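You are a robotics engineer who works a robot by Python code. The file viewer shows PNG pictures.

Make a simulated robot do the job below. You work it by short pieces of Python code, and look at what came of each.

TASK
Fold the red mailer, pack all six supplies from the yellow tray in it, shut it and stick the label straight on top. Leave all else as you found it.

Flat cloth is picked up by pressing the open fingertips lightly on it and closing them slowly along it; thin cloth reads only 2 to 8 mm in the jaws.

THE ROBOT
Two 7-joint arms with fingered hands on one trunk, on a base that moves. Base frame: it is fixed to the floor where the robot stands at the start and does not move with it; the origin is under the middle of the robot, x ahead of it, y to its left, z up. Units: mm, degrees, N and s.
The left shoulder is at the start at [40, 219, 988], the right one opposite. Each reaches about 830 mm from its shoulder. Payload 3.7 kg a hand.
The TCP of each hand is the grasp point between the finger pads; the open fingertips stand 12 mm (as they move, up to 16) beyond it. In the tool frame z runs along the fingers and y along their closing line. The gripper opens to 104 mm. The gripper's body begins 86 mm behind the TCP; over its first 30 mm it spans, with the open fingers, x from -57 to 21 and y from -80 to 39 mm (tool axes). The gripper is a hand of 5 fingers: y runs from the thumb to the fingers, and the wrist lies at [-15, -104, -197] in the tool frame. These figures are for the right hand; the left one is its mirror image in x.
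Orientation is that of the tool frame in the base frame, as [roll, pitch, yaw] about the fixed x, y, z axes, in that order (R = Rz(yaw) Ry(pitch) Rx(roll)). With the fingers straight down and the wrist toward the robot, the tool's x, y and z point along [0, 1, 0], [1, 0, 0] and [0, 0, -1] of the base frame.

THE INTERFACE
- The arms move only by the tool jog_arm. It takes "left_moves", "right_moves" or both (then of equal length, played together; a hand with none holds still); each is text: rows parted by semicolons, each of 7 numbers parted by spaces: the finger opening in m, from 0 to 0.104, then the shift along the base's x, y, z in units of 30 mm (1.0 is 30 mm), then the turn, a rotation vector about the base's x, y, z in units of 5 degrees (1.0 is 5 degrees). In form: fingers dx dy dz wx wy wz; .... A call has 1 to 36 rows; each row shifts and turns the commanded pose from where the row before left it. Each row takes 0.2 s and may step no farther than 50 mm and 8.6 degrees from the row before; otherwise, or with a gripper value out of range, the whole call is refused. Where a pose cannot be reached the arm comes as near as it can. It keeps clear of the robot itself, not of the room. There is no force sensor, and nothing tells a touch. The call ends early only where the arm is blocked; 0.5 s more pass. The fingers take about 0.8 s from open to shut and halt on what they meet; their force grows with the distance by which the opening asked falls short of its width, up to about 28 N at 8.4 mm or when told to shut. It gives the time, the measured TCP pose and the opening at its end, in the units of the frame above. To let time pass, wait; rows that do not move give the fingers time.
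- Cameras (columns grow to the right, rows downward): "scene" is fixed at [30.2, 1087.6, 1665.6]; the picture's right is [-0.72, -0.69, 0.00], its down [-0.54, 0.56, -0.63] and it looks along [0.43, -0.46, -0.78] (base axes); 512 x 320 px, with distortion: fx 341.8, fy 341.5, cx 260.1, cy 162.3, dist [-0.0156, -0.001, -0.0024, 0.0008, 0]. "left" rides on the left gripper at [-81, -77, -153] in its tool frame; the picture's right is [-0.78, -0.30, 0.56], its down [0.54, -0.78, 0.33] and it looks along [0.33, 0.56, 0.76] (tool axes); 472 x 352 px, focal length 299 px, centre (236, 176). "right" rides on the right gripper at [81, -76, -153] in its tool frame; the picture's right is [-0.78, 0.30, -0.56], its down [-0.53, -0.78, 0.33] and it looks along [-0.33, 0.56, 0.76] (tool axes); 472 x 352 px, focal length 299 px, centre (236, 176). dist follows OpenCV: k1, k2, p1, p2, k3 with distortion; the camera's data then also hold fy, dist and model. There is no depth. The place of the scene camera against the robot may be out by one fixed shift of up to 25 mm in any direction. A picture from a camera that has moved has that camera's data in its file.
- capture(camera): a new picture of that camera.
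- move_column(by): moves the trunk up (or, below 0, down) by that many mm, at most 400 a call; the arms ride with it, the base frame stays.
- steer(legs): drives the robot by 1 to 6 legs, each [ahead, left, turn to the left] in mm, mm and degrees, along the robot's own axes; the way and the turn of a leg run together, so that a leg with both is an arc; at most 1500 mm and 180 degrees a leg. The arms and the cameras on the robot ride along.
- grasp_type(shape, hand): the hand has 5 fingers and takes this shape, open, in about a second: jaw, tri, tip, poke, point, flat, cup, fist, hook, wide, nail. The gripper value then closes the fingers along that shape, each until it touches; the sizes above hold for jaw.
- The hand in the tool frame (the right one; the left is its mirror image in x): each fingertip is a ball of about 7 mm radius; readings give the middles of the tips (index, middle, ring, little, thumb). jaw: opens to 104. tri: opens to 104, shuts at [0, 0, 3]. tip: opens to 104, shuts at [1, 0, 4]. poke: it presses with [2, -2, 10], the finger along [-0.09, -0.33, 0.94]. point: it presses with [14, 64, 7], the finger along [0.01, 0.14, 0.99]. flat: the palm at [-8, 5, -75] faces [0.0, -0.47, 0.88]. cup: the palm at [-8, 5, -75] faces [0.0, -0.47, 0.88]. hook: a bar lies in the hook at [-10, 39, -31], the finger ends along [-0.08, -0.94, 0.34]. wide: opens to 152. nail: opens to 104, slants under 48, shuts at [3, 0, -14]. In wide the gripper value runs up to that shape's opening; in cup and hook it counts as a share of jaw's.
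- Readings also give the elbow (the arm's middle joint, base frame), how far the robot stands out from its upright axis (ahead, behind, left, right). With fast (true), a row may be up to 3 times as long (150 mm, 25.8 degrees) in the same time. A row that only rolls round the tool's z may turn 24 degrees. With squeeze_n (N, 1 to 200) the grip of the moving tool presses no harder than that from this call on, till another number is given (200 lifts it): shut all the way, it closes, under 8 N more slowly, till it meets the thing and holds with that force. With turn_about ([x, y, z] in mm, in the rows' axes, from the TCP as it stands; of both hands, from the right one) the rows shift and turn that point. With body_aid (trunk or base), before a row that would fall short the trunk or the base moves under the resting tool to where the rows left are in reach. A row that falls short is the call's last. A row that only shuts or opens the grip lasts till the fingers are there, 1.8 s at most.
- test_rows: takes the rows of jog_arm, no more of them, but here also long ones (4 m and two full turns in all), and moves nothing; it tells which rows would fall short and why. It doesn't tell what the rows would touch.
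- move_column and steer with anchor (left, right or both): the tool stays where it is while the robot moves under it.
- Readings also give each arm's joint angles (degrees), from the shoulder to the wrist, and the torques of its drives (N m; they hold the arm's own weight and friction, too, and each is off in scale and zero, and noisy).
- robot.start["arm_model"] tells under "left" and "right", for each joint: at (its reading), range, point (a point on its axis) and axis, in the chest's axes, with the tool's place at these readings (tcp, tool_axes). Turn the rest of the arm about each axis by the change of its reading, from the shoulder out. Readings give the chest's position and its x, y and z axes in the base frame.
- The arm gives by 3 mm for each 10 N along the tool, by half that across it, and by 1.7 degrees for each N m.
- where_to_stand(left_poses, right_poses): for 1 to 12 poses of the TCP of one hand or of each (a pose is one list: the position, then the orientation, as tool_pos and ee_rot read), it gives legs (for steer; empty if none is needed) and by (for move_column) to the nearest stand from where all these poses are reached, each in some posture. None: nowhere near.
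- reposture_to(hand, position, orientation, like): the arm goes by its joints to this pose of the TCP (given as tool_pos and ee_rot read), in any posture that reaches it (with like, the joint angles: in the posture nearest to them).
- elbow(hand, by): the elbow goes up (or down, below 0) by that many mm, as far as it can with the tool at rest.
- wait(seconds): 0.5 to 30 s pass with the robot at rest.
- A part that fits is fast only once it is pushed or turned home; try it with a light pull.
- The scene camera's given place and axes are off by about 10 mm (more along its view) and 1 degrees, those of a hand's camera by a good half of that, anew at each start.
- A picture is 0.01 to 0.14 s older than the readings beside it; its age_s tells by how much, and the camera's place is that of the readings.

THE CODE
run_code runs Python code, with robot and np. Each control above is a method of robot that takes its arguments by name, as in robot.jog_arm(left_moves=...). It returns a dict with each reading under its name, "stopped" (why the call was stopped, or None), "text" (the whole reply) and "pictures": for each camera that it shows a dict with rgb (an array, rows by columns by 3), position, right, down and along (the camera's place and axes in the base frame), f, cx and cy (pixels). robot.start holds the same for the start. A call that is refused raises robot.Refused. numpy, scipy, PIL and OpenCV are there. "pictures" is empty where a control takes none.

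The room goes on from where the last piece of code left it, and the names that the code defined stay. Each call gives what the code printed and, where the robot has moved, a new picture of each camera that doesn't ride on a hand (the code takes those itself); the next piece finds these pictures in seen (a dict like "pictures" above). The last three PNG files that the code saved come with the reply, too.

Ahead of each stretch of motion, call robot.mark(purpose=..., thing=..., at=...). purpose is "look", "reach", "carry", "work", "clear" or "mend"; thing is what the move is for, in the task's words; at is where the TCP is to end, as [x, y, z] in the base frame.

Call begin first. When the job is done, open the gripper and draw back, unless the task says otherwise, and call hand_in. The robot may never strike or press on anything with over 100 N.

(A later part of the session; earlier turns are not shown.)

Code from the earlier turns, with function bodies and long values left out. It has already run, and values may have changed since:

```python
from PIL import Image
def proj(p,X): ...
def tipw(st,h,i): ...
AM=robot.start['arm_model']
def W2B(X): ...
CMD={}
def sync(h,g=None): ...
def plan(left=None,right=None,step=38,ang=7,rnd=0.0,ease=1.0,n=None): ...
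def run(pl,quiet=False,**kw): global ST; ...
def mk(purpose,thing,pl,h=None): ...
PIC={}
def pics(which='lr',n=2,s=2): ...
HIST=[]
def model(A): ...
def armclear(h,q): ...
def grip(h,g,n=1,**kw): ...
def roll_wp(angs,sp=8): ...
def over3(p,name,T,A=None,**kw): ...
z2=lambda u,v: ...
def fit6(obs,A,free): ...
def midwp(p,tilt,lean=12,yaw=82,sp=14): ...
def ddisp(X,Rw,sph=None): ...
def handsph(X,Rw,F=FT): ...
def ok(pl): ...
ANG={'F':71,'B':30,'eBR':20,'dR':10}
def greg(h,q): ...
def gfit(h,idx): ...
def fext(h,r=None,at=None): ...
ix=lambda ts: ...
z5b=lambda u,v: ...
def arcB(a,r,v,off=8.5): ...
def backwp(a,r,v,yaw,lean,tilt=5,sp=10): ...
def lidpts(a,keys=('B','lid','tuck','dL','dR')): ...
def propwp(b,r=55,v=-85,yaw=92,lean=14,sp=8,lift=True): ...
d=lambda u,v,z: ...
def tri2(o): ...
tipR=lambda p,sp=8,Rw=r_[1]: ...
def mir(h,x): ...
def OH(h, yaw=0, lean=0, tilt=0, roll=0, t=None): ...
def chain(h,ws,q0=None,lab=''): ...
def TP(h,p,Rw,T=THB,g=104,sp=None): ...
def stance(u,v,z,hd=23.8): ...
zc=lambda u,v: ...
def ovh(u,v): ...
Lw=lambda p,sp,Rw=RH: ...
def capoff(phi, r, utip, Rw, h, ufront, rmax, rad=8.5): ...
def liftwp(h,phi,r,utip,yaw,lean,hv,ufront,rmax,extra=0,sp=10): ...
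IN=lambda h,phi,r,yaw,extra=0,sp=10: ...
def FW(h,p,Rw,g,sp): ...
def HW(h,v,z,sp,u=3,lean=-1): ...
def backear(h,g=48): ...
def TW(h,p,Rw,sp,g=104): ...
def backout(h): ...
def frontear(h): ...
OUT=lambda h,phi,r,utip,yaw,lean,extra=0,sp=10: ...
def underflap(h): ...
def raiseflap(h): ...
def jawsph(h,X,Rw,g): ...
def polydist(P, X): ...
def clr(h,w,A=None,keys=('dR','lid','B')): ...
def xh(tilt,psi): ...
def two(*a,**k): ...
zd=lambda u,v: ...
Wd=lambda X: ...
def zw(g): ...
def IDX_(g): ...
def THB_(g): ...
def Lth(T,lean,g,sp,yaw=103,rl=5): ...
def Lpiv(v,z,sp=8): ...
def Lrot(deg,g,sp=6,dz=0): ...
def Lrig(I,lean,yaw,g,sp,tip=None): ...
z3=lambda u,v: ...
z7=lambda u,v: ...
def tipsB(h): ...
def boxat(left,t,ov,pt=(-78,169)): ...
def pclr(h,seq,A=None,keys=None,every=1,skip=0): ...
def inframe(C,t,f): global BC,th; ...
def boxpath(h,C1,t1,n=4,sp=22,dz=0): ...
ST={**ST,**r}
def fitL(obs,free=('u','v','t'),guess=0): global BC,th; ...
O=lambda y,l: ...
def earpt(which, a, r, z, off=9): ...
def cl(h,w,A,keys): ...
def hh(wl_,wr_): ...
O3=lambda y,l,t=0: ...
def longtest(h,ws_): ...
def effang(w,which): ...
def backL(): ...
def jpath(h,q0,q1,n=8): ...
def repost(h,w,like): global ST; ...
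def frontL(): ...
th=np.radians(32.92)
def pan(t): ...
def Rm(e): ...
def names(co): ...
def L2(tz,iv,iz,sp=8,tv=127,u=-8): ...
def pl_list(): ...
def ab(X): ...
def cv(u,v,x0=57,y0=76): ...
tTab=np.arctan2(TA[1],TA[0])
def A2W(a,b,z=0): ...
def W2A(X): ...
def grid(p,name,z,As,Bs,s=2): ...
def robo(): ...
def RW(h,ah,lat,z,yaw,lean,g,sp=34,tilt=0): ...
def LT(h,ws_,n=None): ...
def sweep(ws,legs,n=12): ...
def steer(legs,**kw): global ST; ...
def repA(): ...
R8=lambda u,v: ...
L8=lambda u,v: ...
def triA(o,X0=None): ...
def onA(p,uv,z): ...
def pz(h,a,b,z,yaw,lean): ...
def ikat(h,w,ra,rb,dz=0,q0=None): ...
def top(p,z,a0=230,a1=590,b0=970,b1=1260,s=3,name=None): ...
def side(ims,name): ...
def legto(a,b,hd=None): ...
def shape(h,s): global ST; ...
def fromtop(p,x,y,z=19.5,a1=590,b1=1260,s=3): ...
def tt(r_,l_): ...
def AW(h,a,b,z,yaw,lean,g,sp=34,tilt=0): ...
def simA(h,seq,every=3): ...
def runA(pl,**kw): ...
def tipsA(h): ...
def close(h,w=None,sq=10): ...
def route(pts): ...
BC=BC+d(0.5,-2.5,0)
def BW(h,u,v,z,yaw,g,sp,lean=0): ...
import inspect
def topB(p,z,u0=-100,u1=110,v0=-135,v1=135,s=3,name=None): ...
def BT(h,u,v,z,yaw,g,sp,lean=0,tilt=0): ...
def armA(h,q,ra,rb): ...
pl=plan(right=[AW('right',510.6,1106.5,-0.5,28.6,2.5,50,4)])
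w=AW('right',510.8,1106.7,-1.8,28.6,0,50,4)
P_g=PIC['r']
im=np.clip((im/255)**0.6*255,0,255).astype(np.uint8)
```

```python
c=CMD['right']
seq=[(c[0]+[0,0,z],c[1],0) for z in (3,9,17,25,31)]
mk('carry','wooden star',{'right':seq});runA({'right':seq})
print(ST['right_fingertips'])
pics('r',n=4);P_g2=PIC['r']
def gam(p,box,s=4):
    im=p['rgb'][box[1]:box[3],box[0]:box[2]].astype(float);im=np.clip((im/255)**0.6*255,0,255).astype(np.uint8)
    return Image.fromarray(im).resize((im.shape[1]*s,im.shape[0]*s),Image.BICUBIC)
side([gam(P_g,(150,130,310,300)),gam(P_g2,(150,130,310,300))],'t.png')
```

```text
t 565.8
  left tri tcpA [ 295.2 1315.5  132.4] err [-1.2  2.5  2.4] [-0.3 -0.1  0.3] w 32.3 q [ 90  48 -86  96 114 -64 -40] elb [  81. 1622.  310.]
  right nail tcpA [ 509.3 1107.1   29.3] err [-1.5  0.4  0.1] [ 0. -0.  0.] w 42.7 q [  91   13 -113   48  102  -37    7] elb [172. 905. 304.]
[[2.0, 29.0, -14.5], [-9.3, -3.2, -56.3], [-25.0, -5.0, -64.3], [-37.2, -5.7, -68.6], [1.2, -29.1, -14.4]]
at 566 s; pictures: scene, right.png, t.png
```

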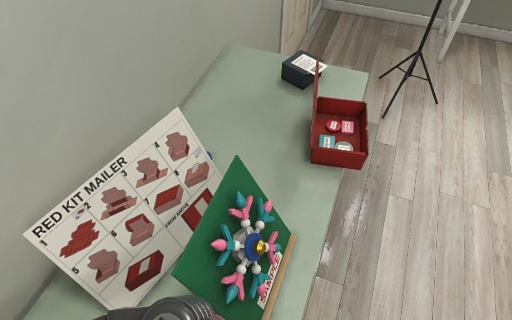

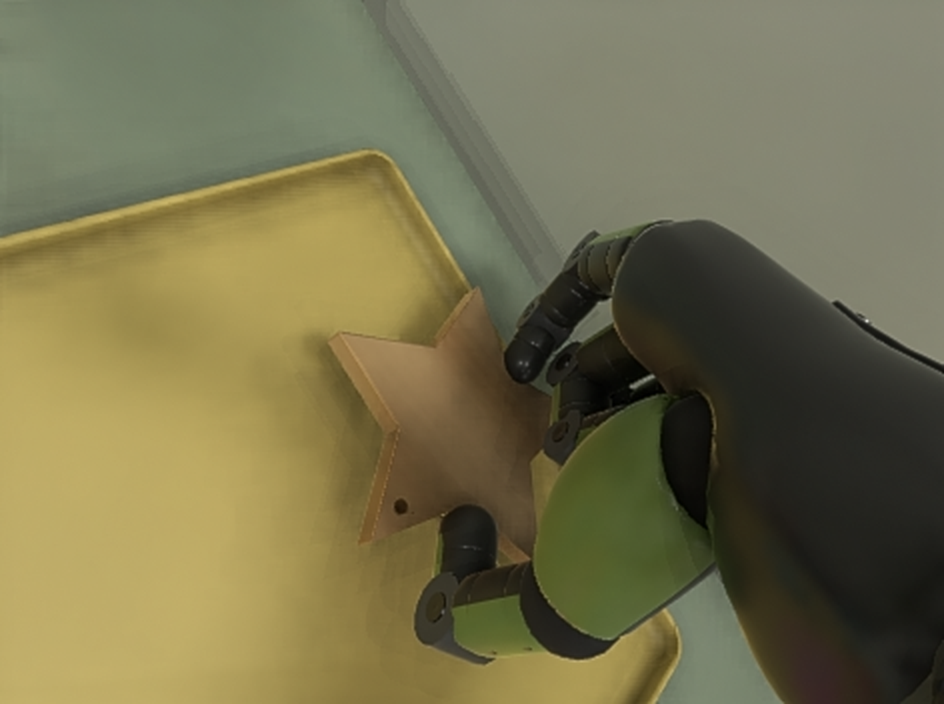

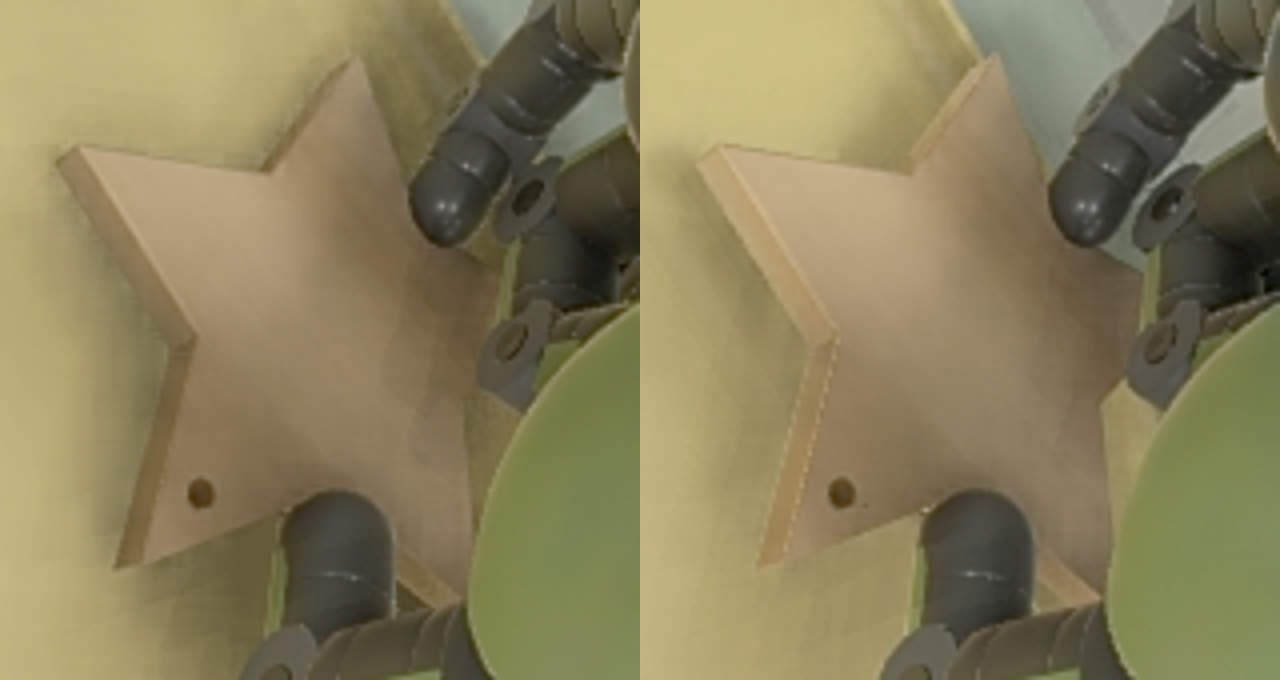

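```python
wr=[AW('right',450,1090,90,38,0,0,28),RW('right',480,125,120,82,0,0,32)]
pl=plan(right=wr,rnd=0.8,ease=1.5)
print([hh((CMD['left'][0],CMD['left'][1],35),(w[0],w[1],45)) for w in pl['right']])
ok(pl);mk('carry','wooden star',pl);runA(pl)
print(ST['right_fingertips'],armclear('right',ST['right_joint angles']))
pics('lr',n=3);P_g3=PIC['r']
side([gam(P_g2,(150,130,310,300)),gam(P_g3,(150,130,310,300))],'t.png')
```

```text
[128, 133, 142, 153, 168, 170, 162, 151, 145, 142, 141, 141]
t 569.0
  left tri tcpA [ 294.7 1313.8  133.2] err [-1.7  0.9  3.2] [-0.3 -0.1  0.3] w 31.9 q [ 91  48 -86  96 114 -65 -40] elb [  82. 1622.  308.]
  right nail tcpA [ 301.2 1062.4  119. ] err [ 1.2 -0.6 -1. ] [-0.  -0.  -0.2] w 42.7 q [  99   46 -100   96  119  -56  -41] elb [ 96. 748. 336.]
[[2.0, 29.0, -14.5], [-9.3, -3.2, -56.3], [-25.0, -5.0, -64.3], [-37.2, -5.7, -68.6], [1.2, -29.1, -14.4]] 86
at 569 s; pictures: scene, left.png, right.png, t.png
```

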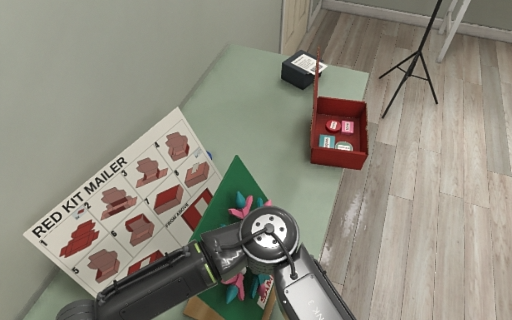

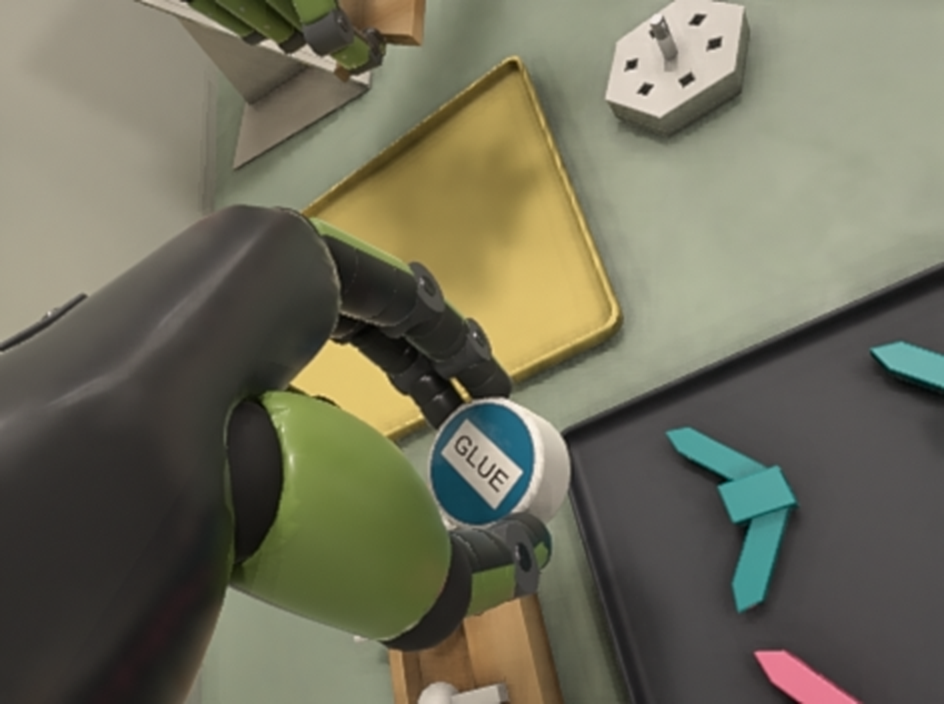

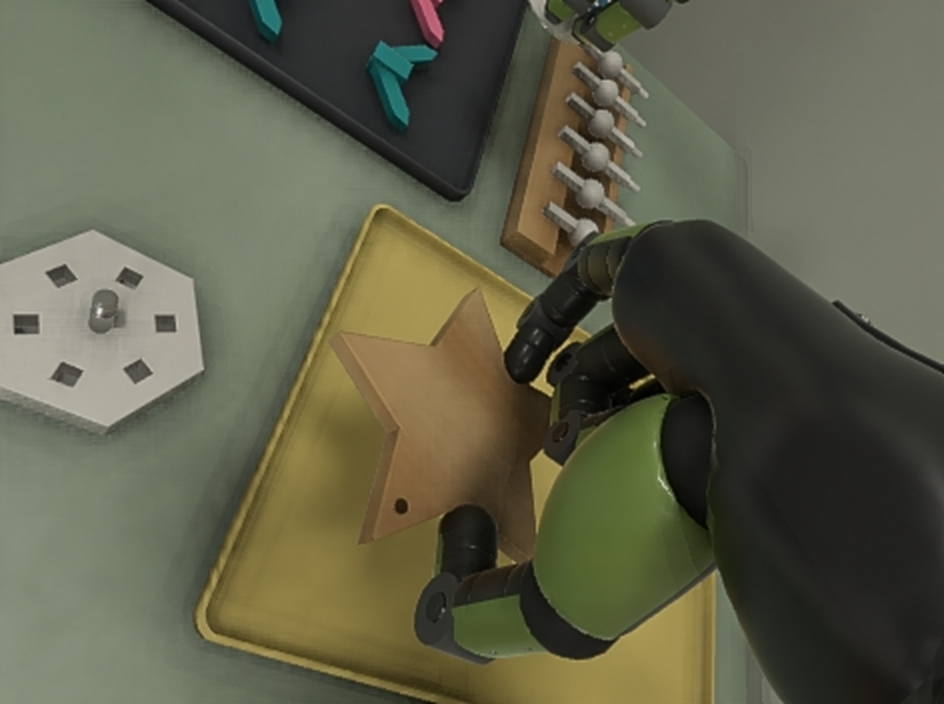

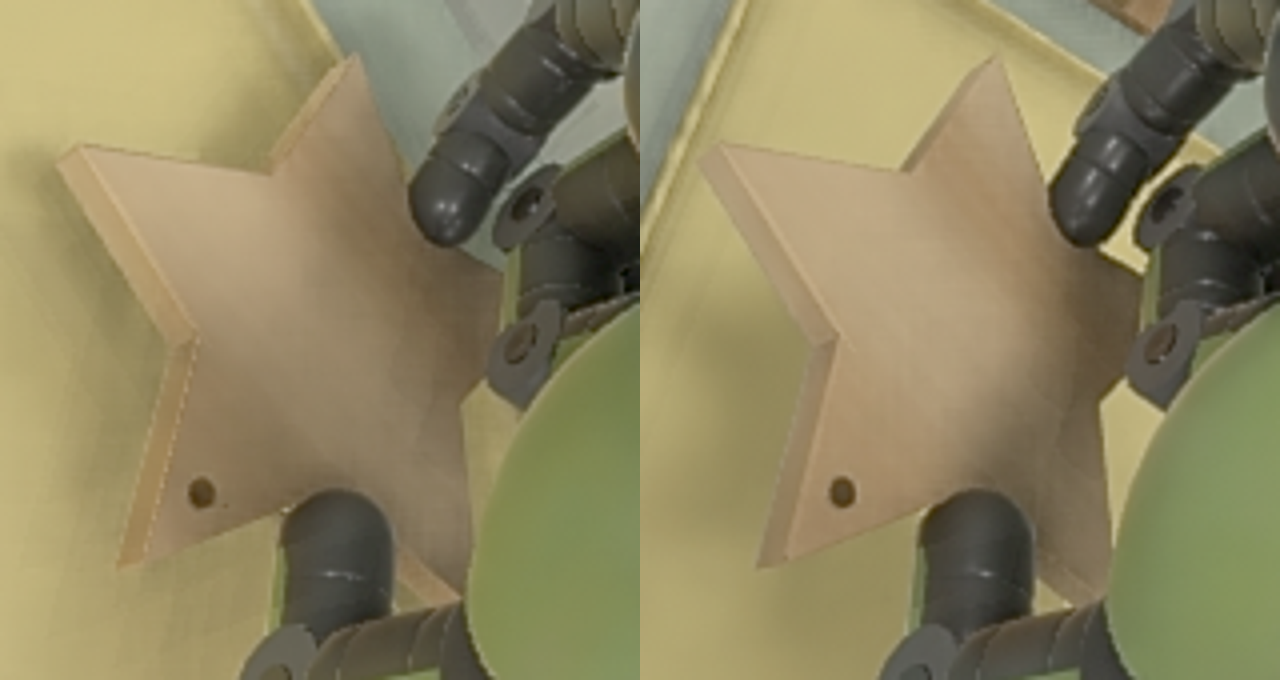

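```python
legs=route([(-485,1070),(-495,310),(-460,185)]);print(np.round(legs))
sweep({h:(CMD[h][0],CMD[h][1],ST[h+'_grip_width']) for h in('left','right')},legs)
qR=np.array(ST['right_joint angles']);print([armA('right',qR,-182-303*s,1181-111*s)[0] for s in np.linspace(0,1,6)])
robot.mark(purpose='carry',thing='wooden star and glue',at=[float(x) for x in A2W(20,60,120).round()])
steer(legs);sync('left');sync('right')
pics('lr')
side([topB(PIC['l'],13,s=2.5),topB(PIC['r'],13,s=2.5)],'t.png')
```

```text
[[-305. -107.    0.]
 [ -21. -760.    0.]
 [  33. -125.    0.]]
left 36 {}
103
right 36 {'F': (36, 23)}
89
[86, 106, 129, 155, 192, 232]
None t 576.7 robot [-477.1  166.6] 23.5 [546.0, 349.0, 510.0, 504.0]
  left tri tcpA [  1.1 294.2 132.2] err [-2.3  4.8  2.2] [-0.2 -0.   0.7] w 32.0 q [ 91  48 -86  96 114 -65 -40] elb [-207.  602.  310.]
  right nail tcpA [  4.7  43.2 118.6] err [ 2.4  3.8 -1.4] [-0.1 -0.   0.3] w 42.7 q [  99   46 -100   96  119  -56  -41] elb [-205. -270.  340.]
at 577 s; pictures: scene, left.png, right.png, t.png
```

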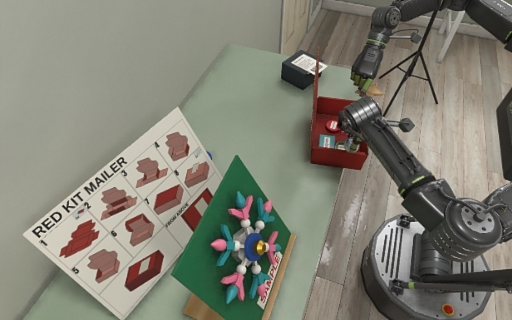

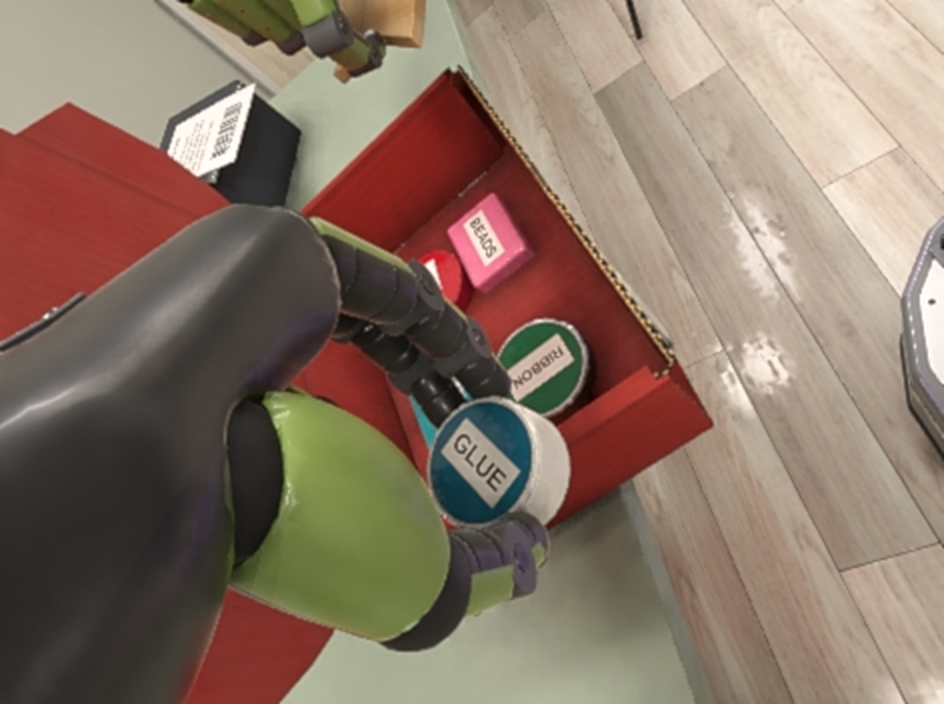

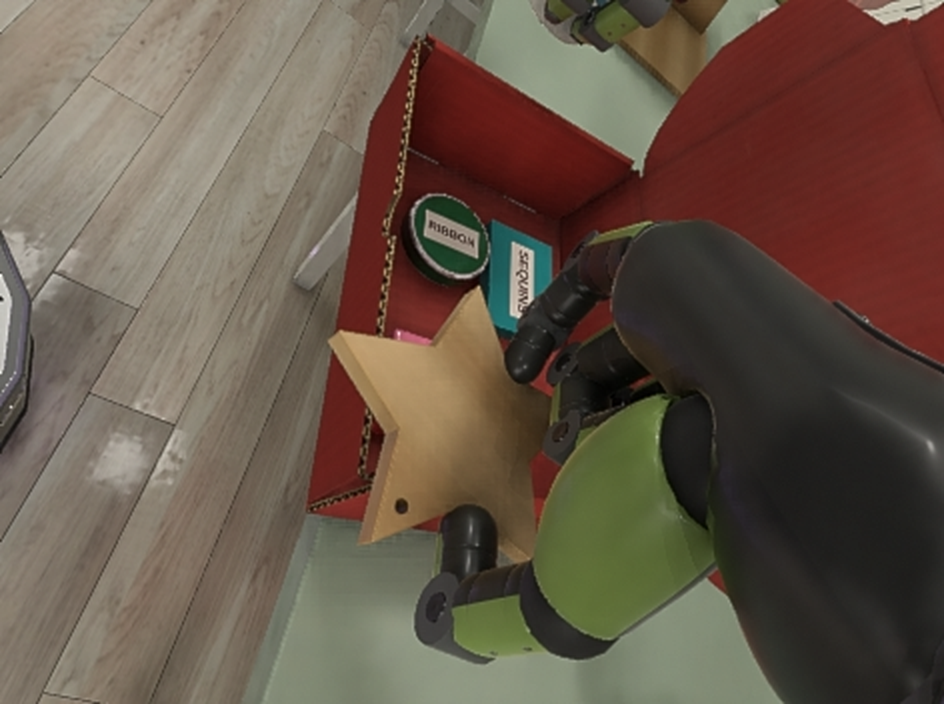

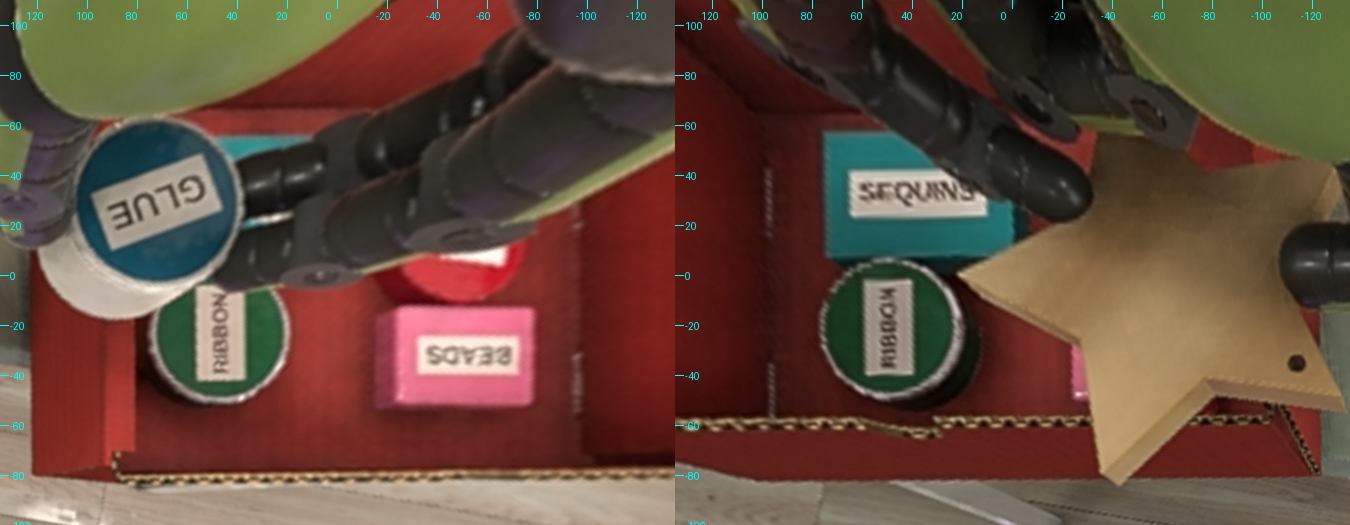

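```python
idx=[i for i,(k,p) in enumerate(HIST) if i>258 and k in 'lr' and np.linalg.norm(W2B(p['position']))<260]
for i in idx: print(i,HIST[i][0],W2B(HIST[i][1]['position']).round())
iR=[i for i in idx if HIST[i][0]=='r'][0];iL=[i for i in idx if HIST[i][0]=='l']
side([topB(HIST[iR][1],15,-90,80,-120,120,2.6),topB(HIST[iL[0]][1],15,-90,80,-120,120,2.6)],'t.png')
side([topB(HIST[iR][1],1.5,-90,80,-120,120,2.6),topB(HIST[iL[0]][1],1.5,-90,80,-120,120,2.6)],'t2.png')
```

```text
266 r [ -71. -128.  162.]
267 l [-63. 108. 188.]
269 l [-63. 108. 150.]
at 577 s; pictures: t.png, t2.png
```

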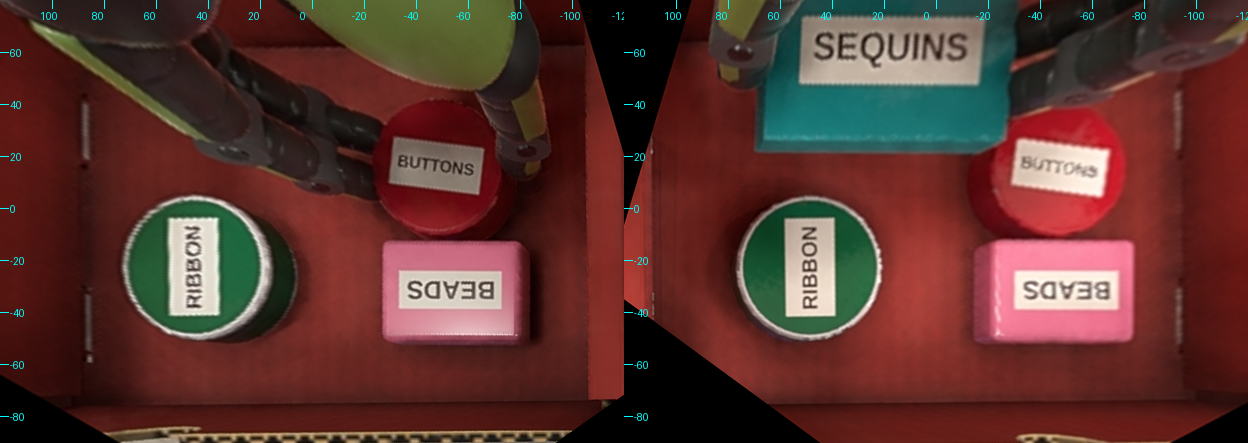

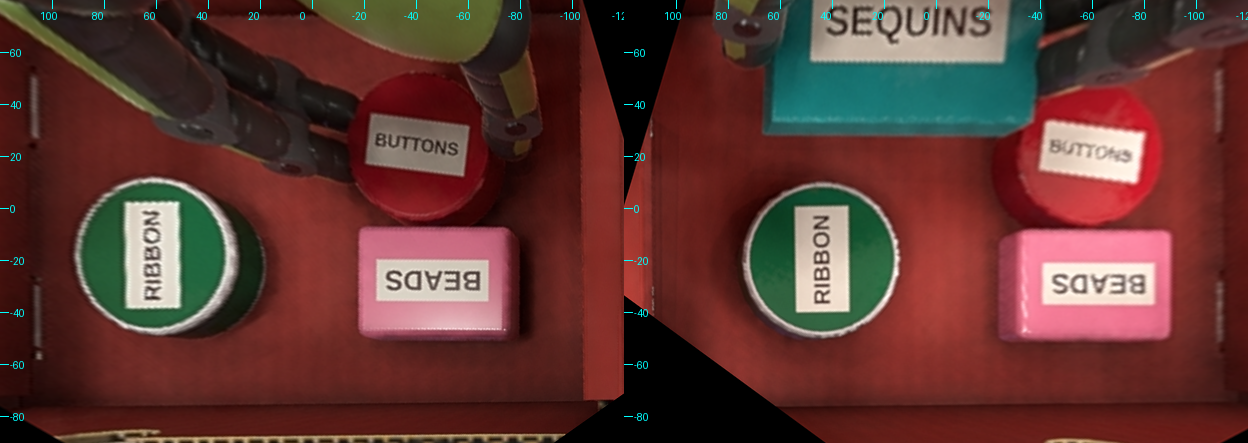

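```python
wr=[BT('right',10,-44,95,90,0,26),BT('right',15,-40,35,90,0,22),BT('right',15,-40,9,90,0,10)]
pl=plan(right=wr,rnd=0.5)
pclr('right',[(w[0],w[1],50) for w in pl['right']])
print([hh((CMD['left'][0],CMD['left'][1],35),(w[0],w[1],50)) for w in pl['right']])
ok(pl);mk('carry','wooden star',pl);run(pl);print(fext('right').round(1))
pics('lr')
```

```text
right 11 {'base': (-4, 10), 'B': (11, 10), 'lid': (11, 10), 'tuck': (29, 6), 'eFR': (21, 10), 'eBR': (15, 10), 'oR': (20, 10), 'iR': (17, 10), 'dR': (20, 10), 'tab': (0, 10)}
[132, 114, 98, 86, 82, 87, 90, 96, 100, 105, 108]
t 580.0
left tri tcpB [-24.4 137.5 130.5] err [0.7 2.3 1.4] [ 0.1 -0.1 -0. ] w 31.5 idx [-34.5 114.8 126.4] thb [-24.7 160.4 127.8] q [ 91  48 -86  96 114 -65 -40] elb [-182.  472.  305.]
right nail tcpB [ 13.7 -39.6   8.4] err [-1.3  0.4 -0.6] [-0.   0.3  0.1] w 42.7 idx [ 11.8 -10.6  22.9] thb [ 12.7 -68.7  22.8] q [ 84  20 -97  60 125 -63 -71] elb [-229. -275.  261.]
[0.1 1.5 0.2]
at 580 s; pictures: scene, left.png, right.png
```

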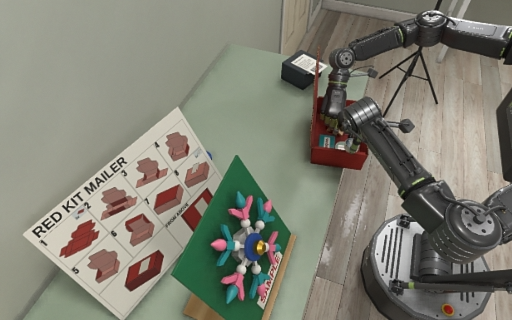

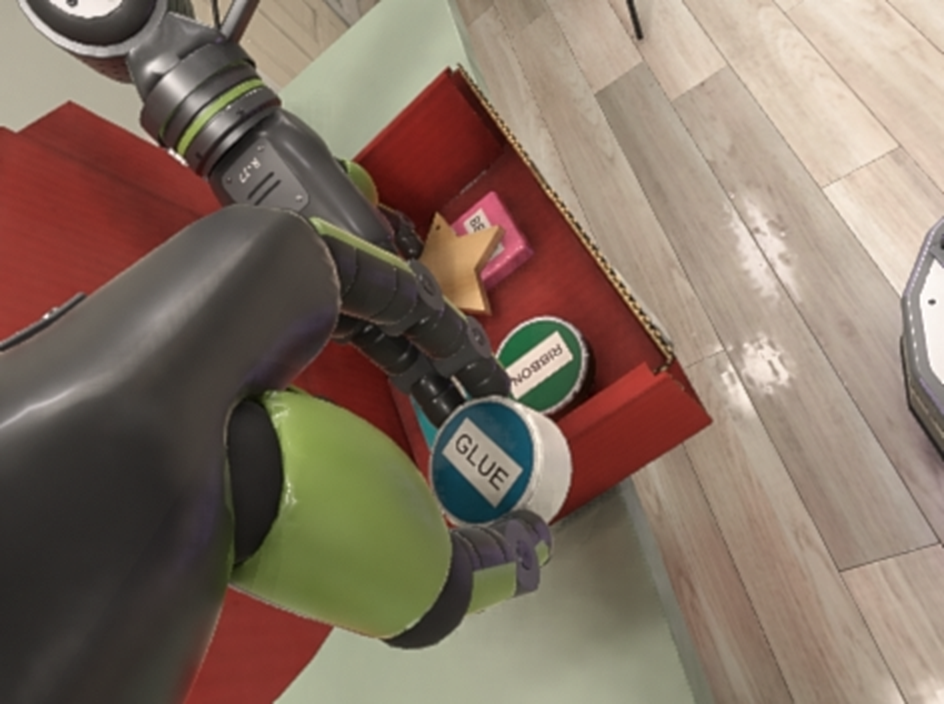

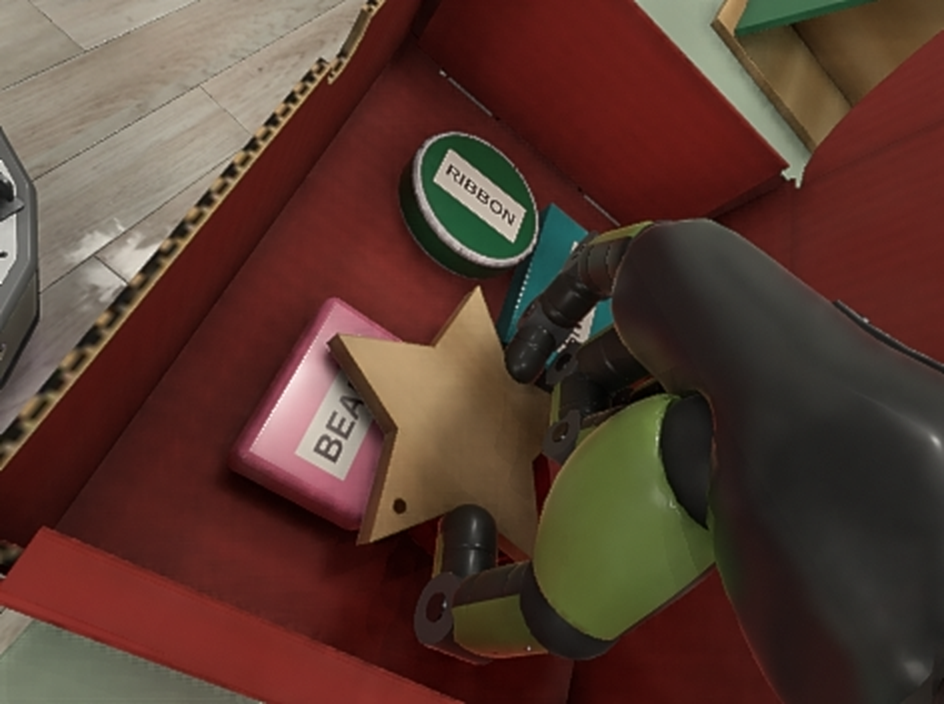

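```python
robot.mark(purpose='clear',thing='wooden star',at=[float(x) for x in CMD['right'][0].round()])
grip('right',51,quiet=True)
print(tipsB('right')[[0,4]])
wr=[BT('right',14,-40,40,90,53,16),BT('right',-5,-52,105,90,70,32),BT('right',-75,-105,115,86,90,34,0,-8)]
cl_=CMD['left']
wl=[(cl_[0]+[0,0,.5],cl_[1],cl_[2],0.15),BT('left',20,48,108,90,0,28),BT('left',25,41,60,90,0,24,0,-2)]
pl=plan(left=wl,right=wr,rnd=0.5)
print([hh((a[0],a[1],33),b) for a,b in zip(pl['left'],pl['right'])])
pclr('right',pl['right']);pclr('left',[(w[0],w[1],33) for w in pl['left']])
ok(pl);mk('carry','glue',pl,'left');run(pl)
pics('lr')
side([topB(PIC['l'],13,s=2.5),topB(PIC['r'],20,s=2.5)],'t.png')
```

```text
[[ 14.4  -7.7  21.1]
 [ 13.9 -73.   22.5]]
[105, 99, 93, 82, 50, 22, 21, 31, 55, 64]
right 10 {'base': (1, 0), 'F': (33, 9), 'B': (12, 0), 'lid': (12, 0), 'tuck': (32, 2), 'eFR': (21, 0), 'eBR': (15, 0), 'oR': (19, 0), 'iR': (16, 0), 'dR': (21, 0), 'tab': (6, 0)}
left 10 {'B': (8, 9), 'lid': (8, 9), 'tuck': (23, 9), 'eBL': (34, 9), 'oL': (34, 5), 'iL': (34, 5), 'dL': (21, 9)}
t 584.0
left tri tcpB [24.7 40.7 59.4] err [-0.3 -0.3 -0.6] [ 0.   0.1 -0.1] w 32.9 idx [15.8 17.7 55. ] thb [23.5 63.7 56.7] q [ 85  30 -90  79 107 -55 -39] elb [-139.  384.  278.]
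right nail tcpB [ -74.8 -104.8  113.6] err [ 0.2  0.2 -1.4] [ 0.2  0.2 -0.3] w 89.2 idx [-70.9 -52.9 109.4] thb [ -78.6 -157.7  110.7] q [ 97  47 -97 101 117 -56 -53] elb [-324. -395.  325.]
at 584 s; pictures: scene, left.png, right.png, t.png
```

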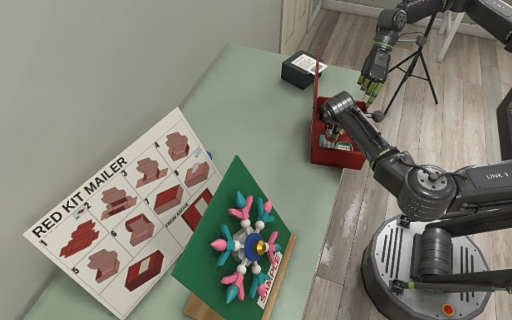

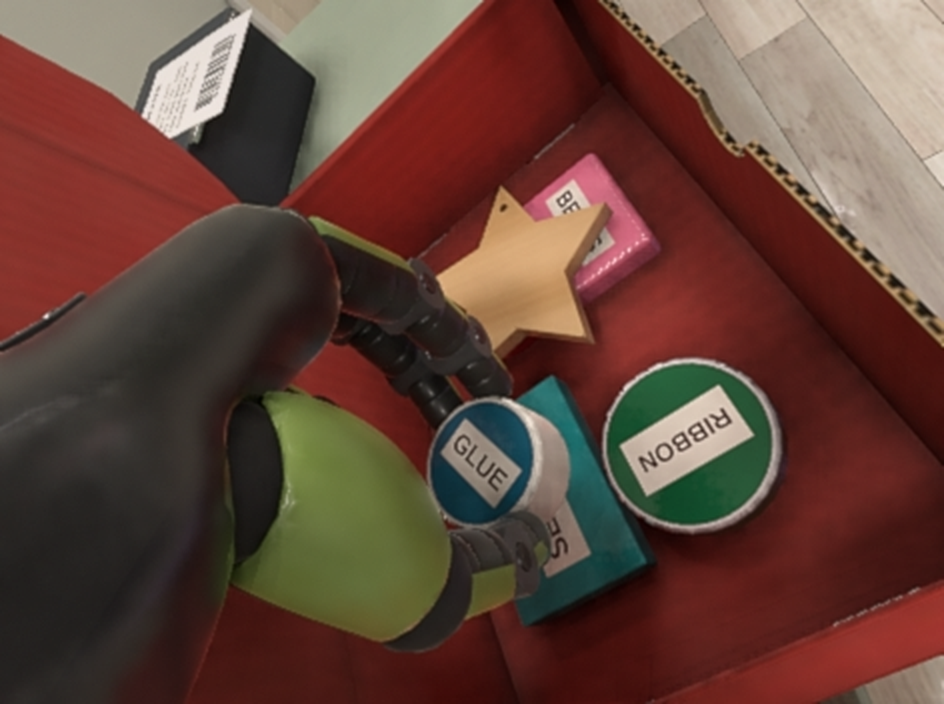

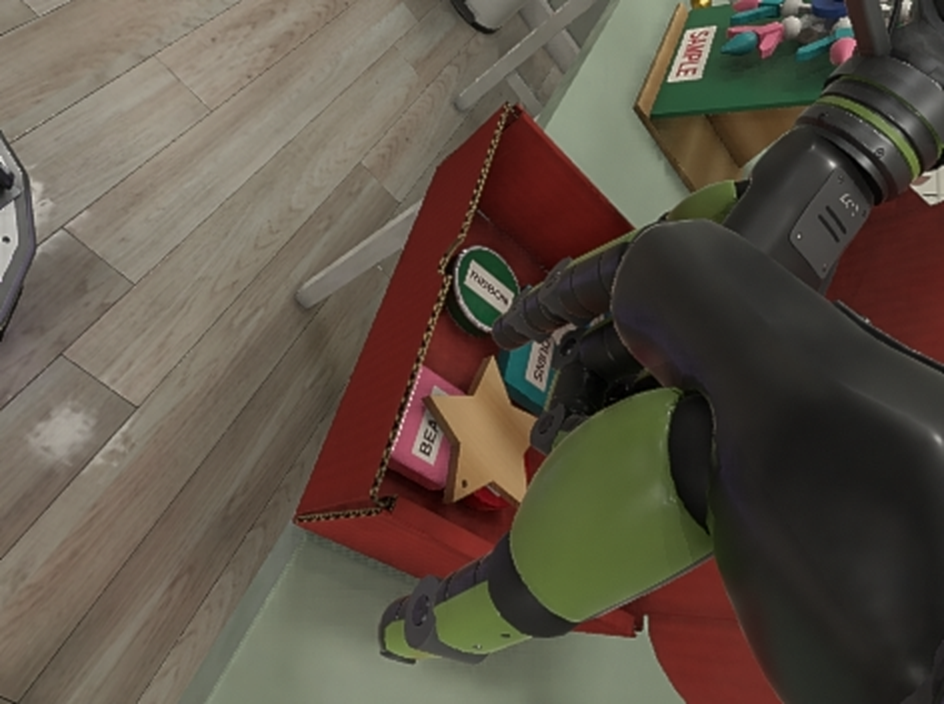

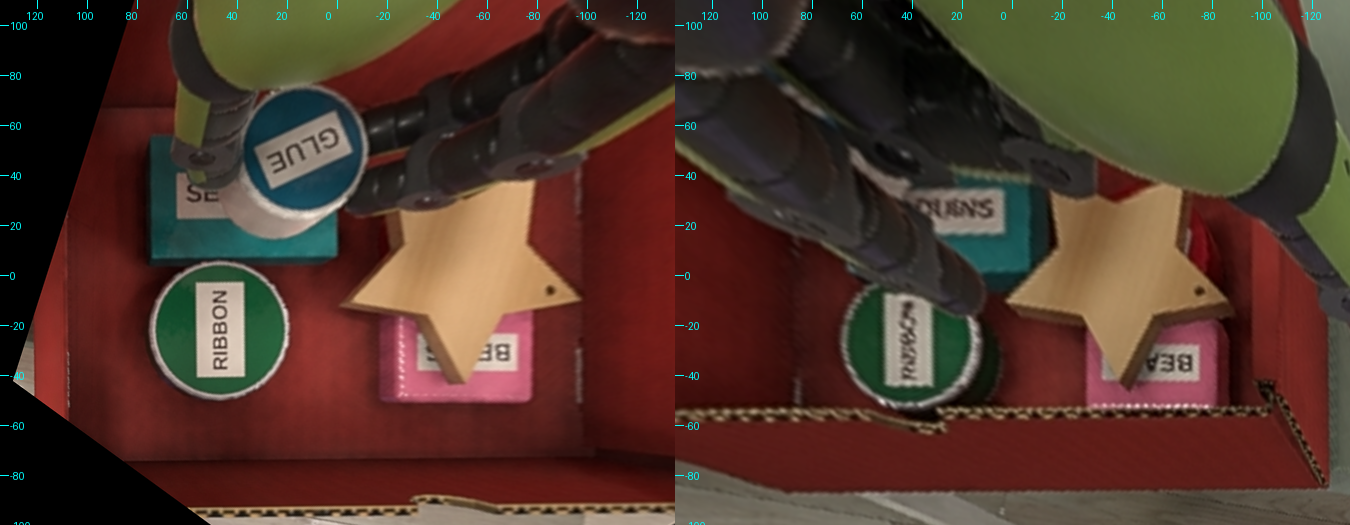

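```python
pl=plan(left=[BT('left',27,39,31,90,0,12,0,-1)])
pclr('left',[(w[0],w[1],46) for w in pl['left']])
mk('carry','glue',pl);run(pl);print(fext('left').round(1))
pics('lr')
```

```text
left 4 {'base': (18, 3), 'B': (2, 3), 'lid': (3, 3), 'tuck': (22, 1), 'eFL': (34, 3), 'eBL': (20, 3), 'oL': (22, 3), 'iL': (19, 3), 'dL': (13, 3), 'tab': (22, 3)}
t 585.1
left tri tcpB [27.7 40.7 32. ] err [0.7 1.7 1. ] [-0.  -0.2 -0.1] w 32.9 idx [18.8 17.6 27.7] thb [26.5 63.6 29.3] q [ 82  29 -90  76 107 -54 -42] elb [-137.  378.  255.]
right nail tcpB [ -74.7 -104.5  113.4] err [ 0.3  0.5 -1.6] [ 0.2  0.2 -0.3] w 89.2 idx [-70.8 -52.6 109.2] thb [ -78.5 -157.4  110.5] q [ 97  47 -97 101 117 -56 -53] elb [-324. -395.  325.]
[-0.3  0.3 -0.4]
at 585 s; pictures: scene, left.png, right.png
```

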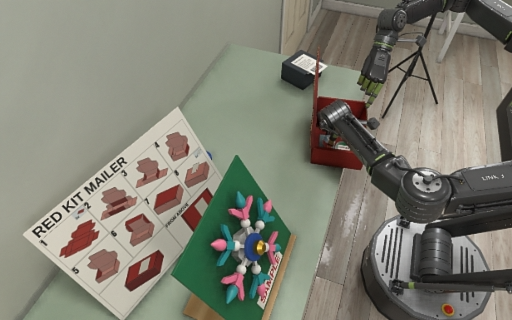

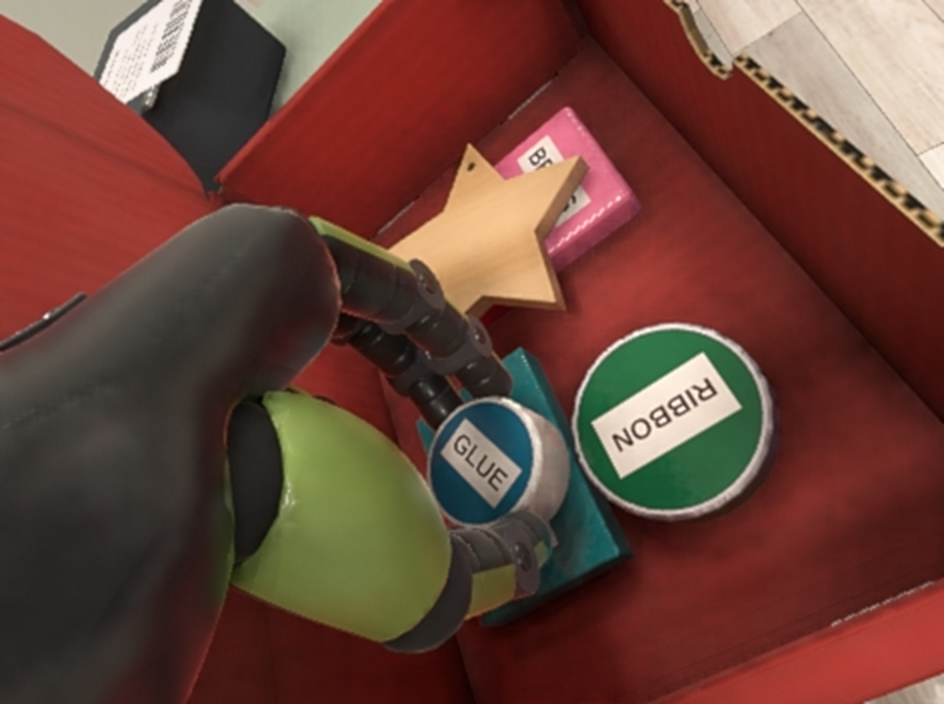

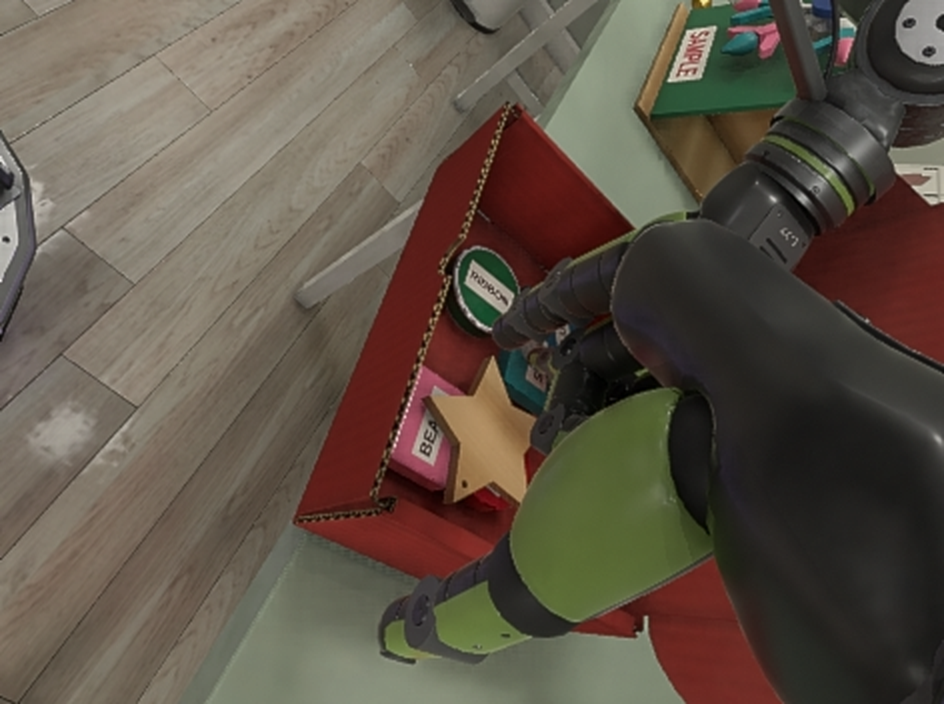

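```python
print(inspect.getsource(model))
M=model(ANG)
for k in ('dR','tuck','lid','F','oR','iR','sR'): print(k,M[k].round().tolist())
print(robo(),W2A(robo()[0]),W2A(BC),np.degrees(th),np.degrees(tTab))
print(AM['right']['range'])
```

```text
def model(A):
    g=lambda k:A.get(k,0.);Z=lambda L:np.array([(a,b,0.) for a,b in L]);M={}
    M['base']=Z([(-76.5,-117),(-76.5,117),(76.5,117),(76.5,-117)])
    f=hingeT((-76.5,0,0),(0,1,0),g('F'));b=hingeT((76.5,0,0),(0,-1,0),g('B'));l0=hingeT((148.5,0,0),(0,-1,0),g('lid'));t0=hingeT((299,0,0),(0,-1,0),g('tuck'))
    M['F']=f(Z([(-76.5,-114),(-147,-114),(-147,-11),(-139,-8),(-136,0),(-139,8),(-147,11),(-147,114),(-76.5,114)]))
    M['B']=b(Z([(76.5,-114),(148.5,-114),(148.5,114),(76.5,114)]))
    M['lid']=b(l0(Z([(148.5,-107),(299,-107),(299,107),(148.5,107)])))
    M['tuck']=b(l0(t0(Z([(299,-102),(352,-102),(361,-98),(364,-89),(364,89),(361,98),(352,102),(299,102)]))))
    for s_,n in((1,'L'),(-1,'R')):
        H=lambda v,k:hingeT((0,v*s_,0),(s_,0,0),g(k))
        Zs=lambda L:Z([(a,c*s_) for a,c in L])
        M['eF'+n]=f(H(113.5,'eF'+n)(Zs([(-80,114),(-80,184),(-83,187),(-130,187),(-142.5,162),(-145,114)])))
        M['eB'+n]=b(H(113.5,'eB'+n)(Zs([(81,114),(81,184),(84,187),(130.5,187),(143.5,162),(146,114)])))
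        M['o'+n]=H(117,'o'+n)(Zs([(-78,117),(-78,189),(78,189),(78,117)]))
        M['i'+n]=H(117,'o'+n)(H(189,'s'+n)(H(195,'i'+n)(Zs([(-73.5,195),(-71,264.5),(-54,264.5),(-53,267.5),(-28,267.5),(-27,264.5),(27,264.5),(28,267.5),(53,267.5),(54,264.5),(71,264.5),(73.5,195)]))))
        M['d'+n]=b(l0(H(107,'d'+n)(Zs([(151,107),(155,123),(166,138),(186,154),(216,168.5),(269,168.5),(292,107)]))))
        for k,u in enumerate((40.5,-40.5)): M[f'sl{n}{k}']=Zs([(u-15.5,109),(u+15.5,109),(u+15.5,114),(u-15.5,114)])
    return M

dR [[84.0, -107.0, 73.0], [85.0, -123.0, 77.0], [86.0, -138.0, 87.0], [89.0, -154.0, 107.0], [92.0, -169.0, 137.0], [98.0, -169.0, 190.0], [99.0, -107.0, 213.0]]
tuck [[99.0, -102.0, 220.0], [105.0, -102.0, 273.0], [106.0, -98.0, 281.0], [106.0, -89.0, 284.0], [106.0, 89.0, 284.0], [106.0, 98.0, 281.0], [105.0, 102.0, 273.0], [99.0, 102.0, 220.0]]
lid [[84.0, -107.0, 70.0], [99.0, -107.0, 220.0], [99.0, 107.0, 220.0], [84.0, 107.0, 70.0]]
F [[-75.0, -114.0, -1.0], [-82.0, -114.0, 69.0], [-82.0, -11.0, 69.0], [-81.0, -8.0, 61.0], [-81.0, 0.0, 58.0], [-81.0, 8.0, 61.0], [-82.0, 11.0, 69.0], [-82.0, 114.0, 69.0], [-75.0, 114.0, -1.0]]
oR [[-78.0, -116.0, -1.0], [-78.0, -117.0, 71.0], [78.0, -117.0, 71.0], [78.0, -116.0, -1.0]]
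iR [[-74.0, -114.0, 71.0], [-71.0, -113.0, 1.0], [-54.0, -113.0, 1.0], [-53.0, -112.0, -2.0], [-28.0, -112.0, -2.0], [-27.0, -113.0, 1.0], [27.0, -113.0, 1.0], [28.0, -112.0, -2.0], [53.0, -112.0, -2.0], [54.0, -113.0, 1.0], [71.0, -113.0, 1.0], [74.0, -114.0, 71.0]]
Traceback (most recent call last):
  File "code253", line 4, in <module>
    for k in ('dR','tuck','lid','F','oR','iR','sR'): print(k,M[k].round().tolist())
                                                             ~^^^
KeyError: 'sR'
at 585 s; pictures: none, as the robot has not moved
```

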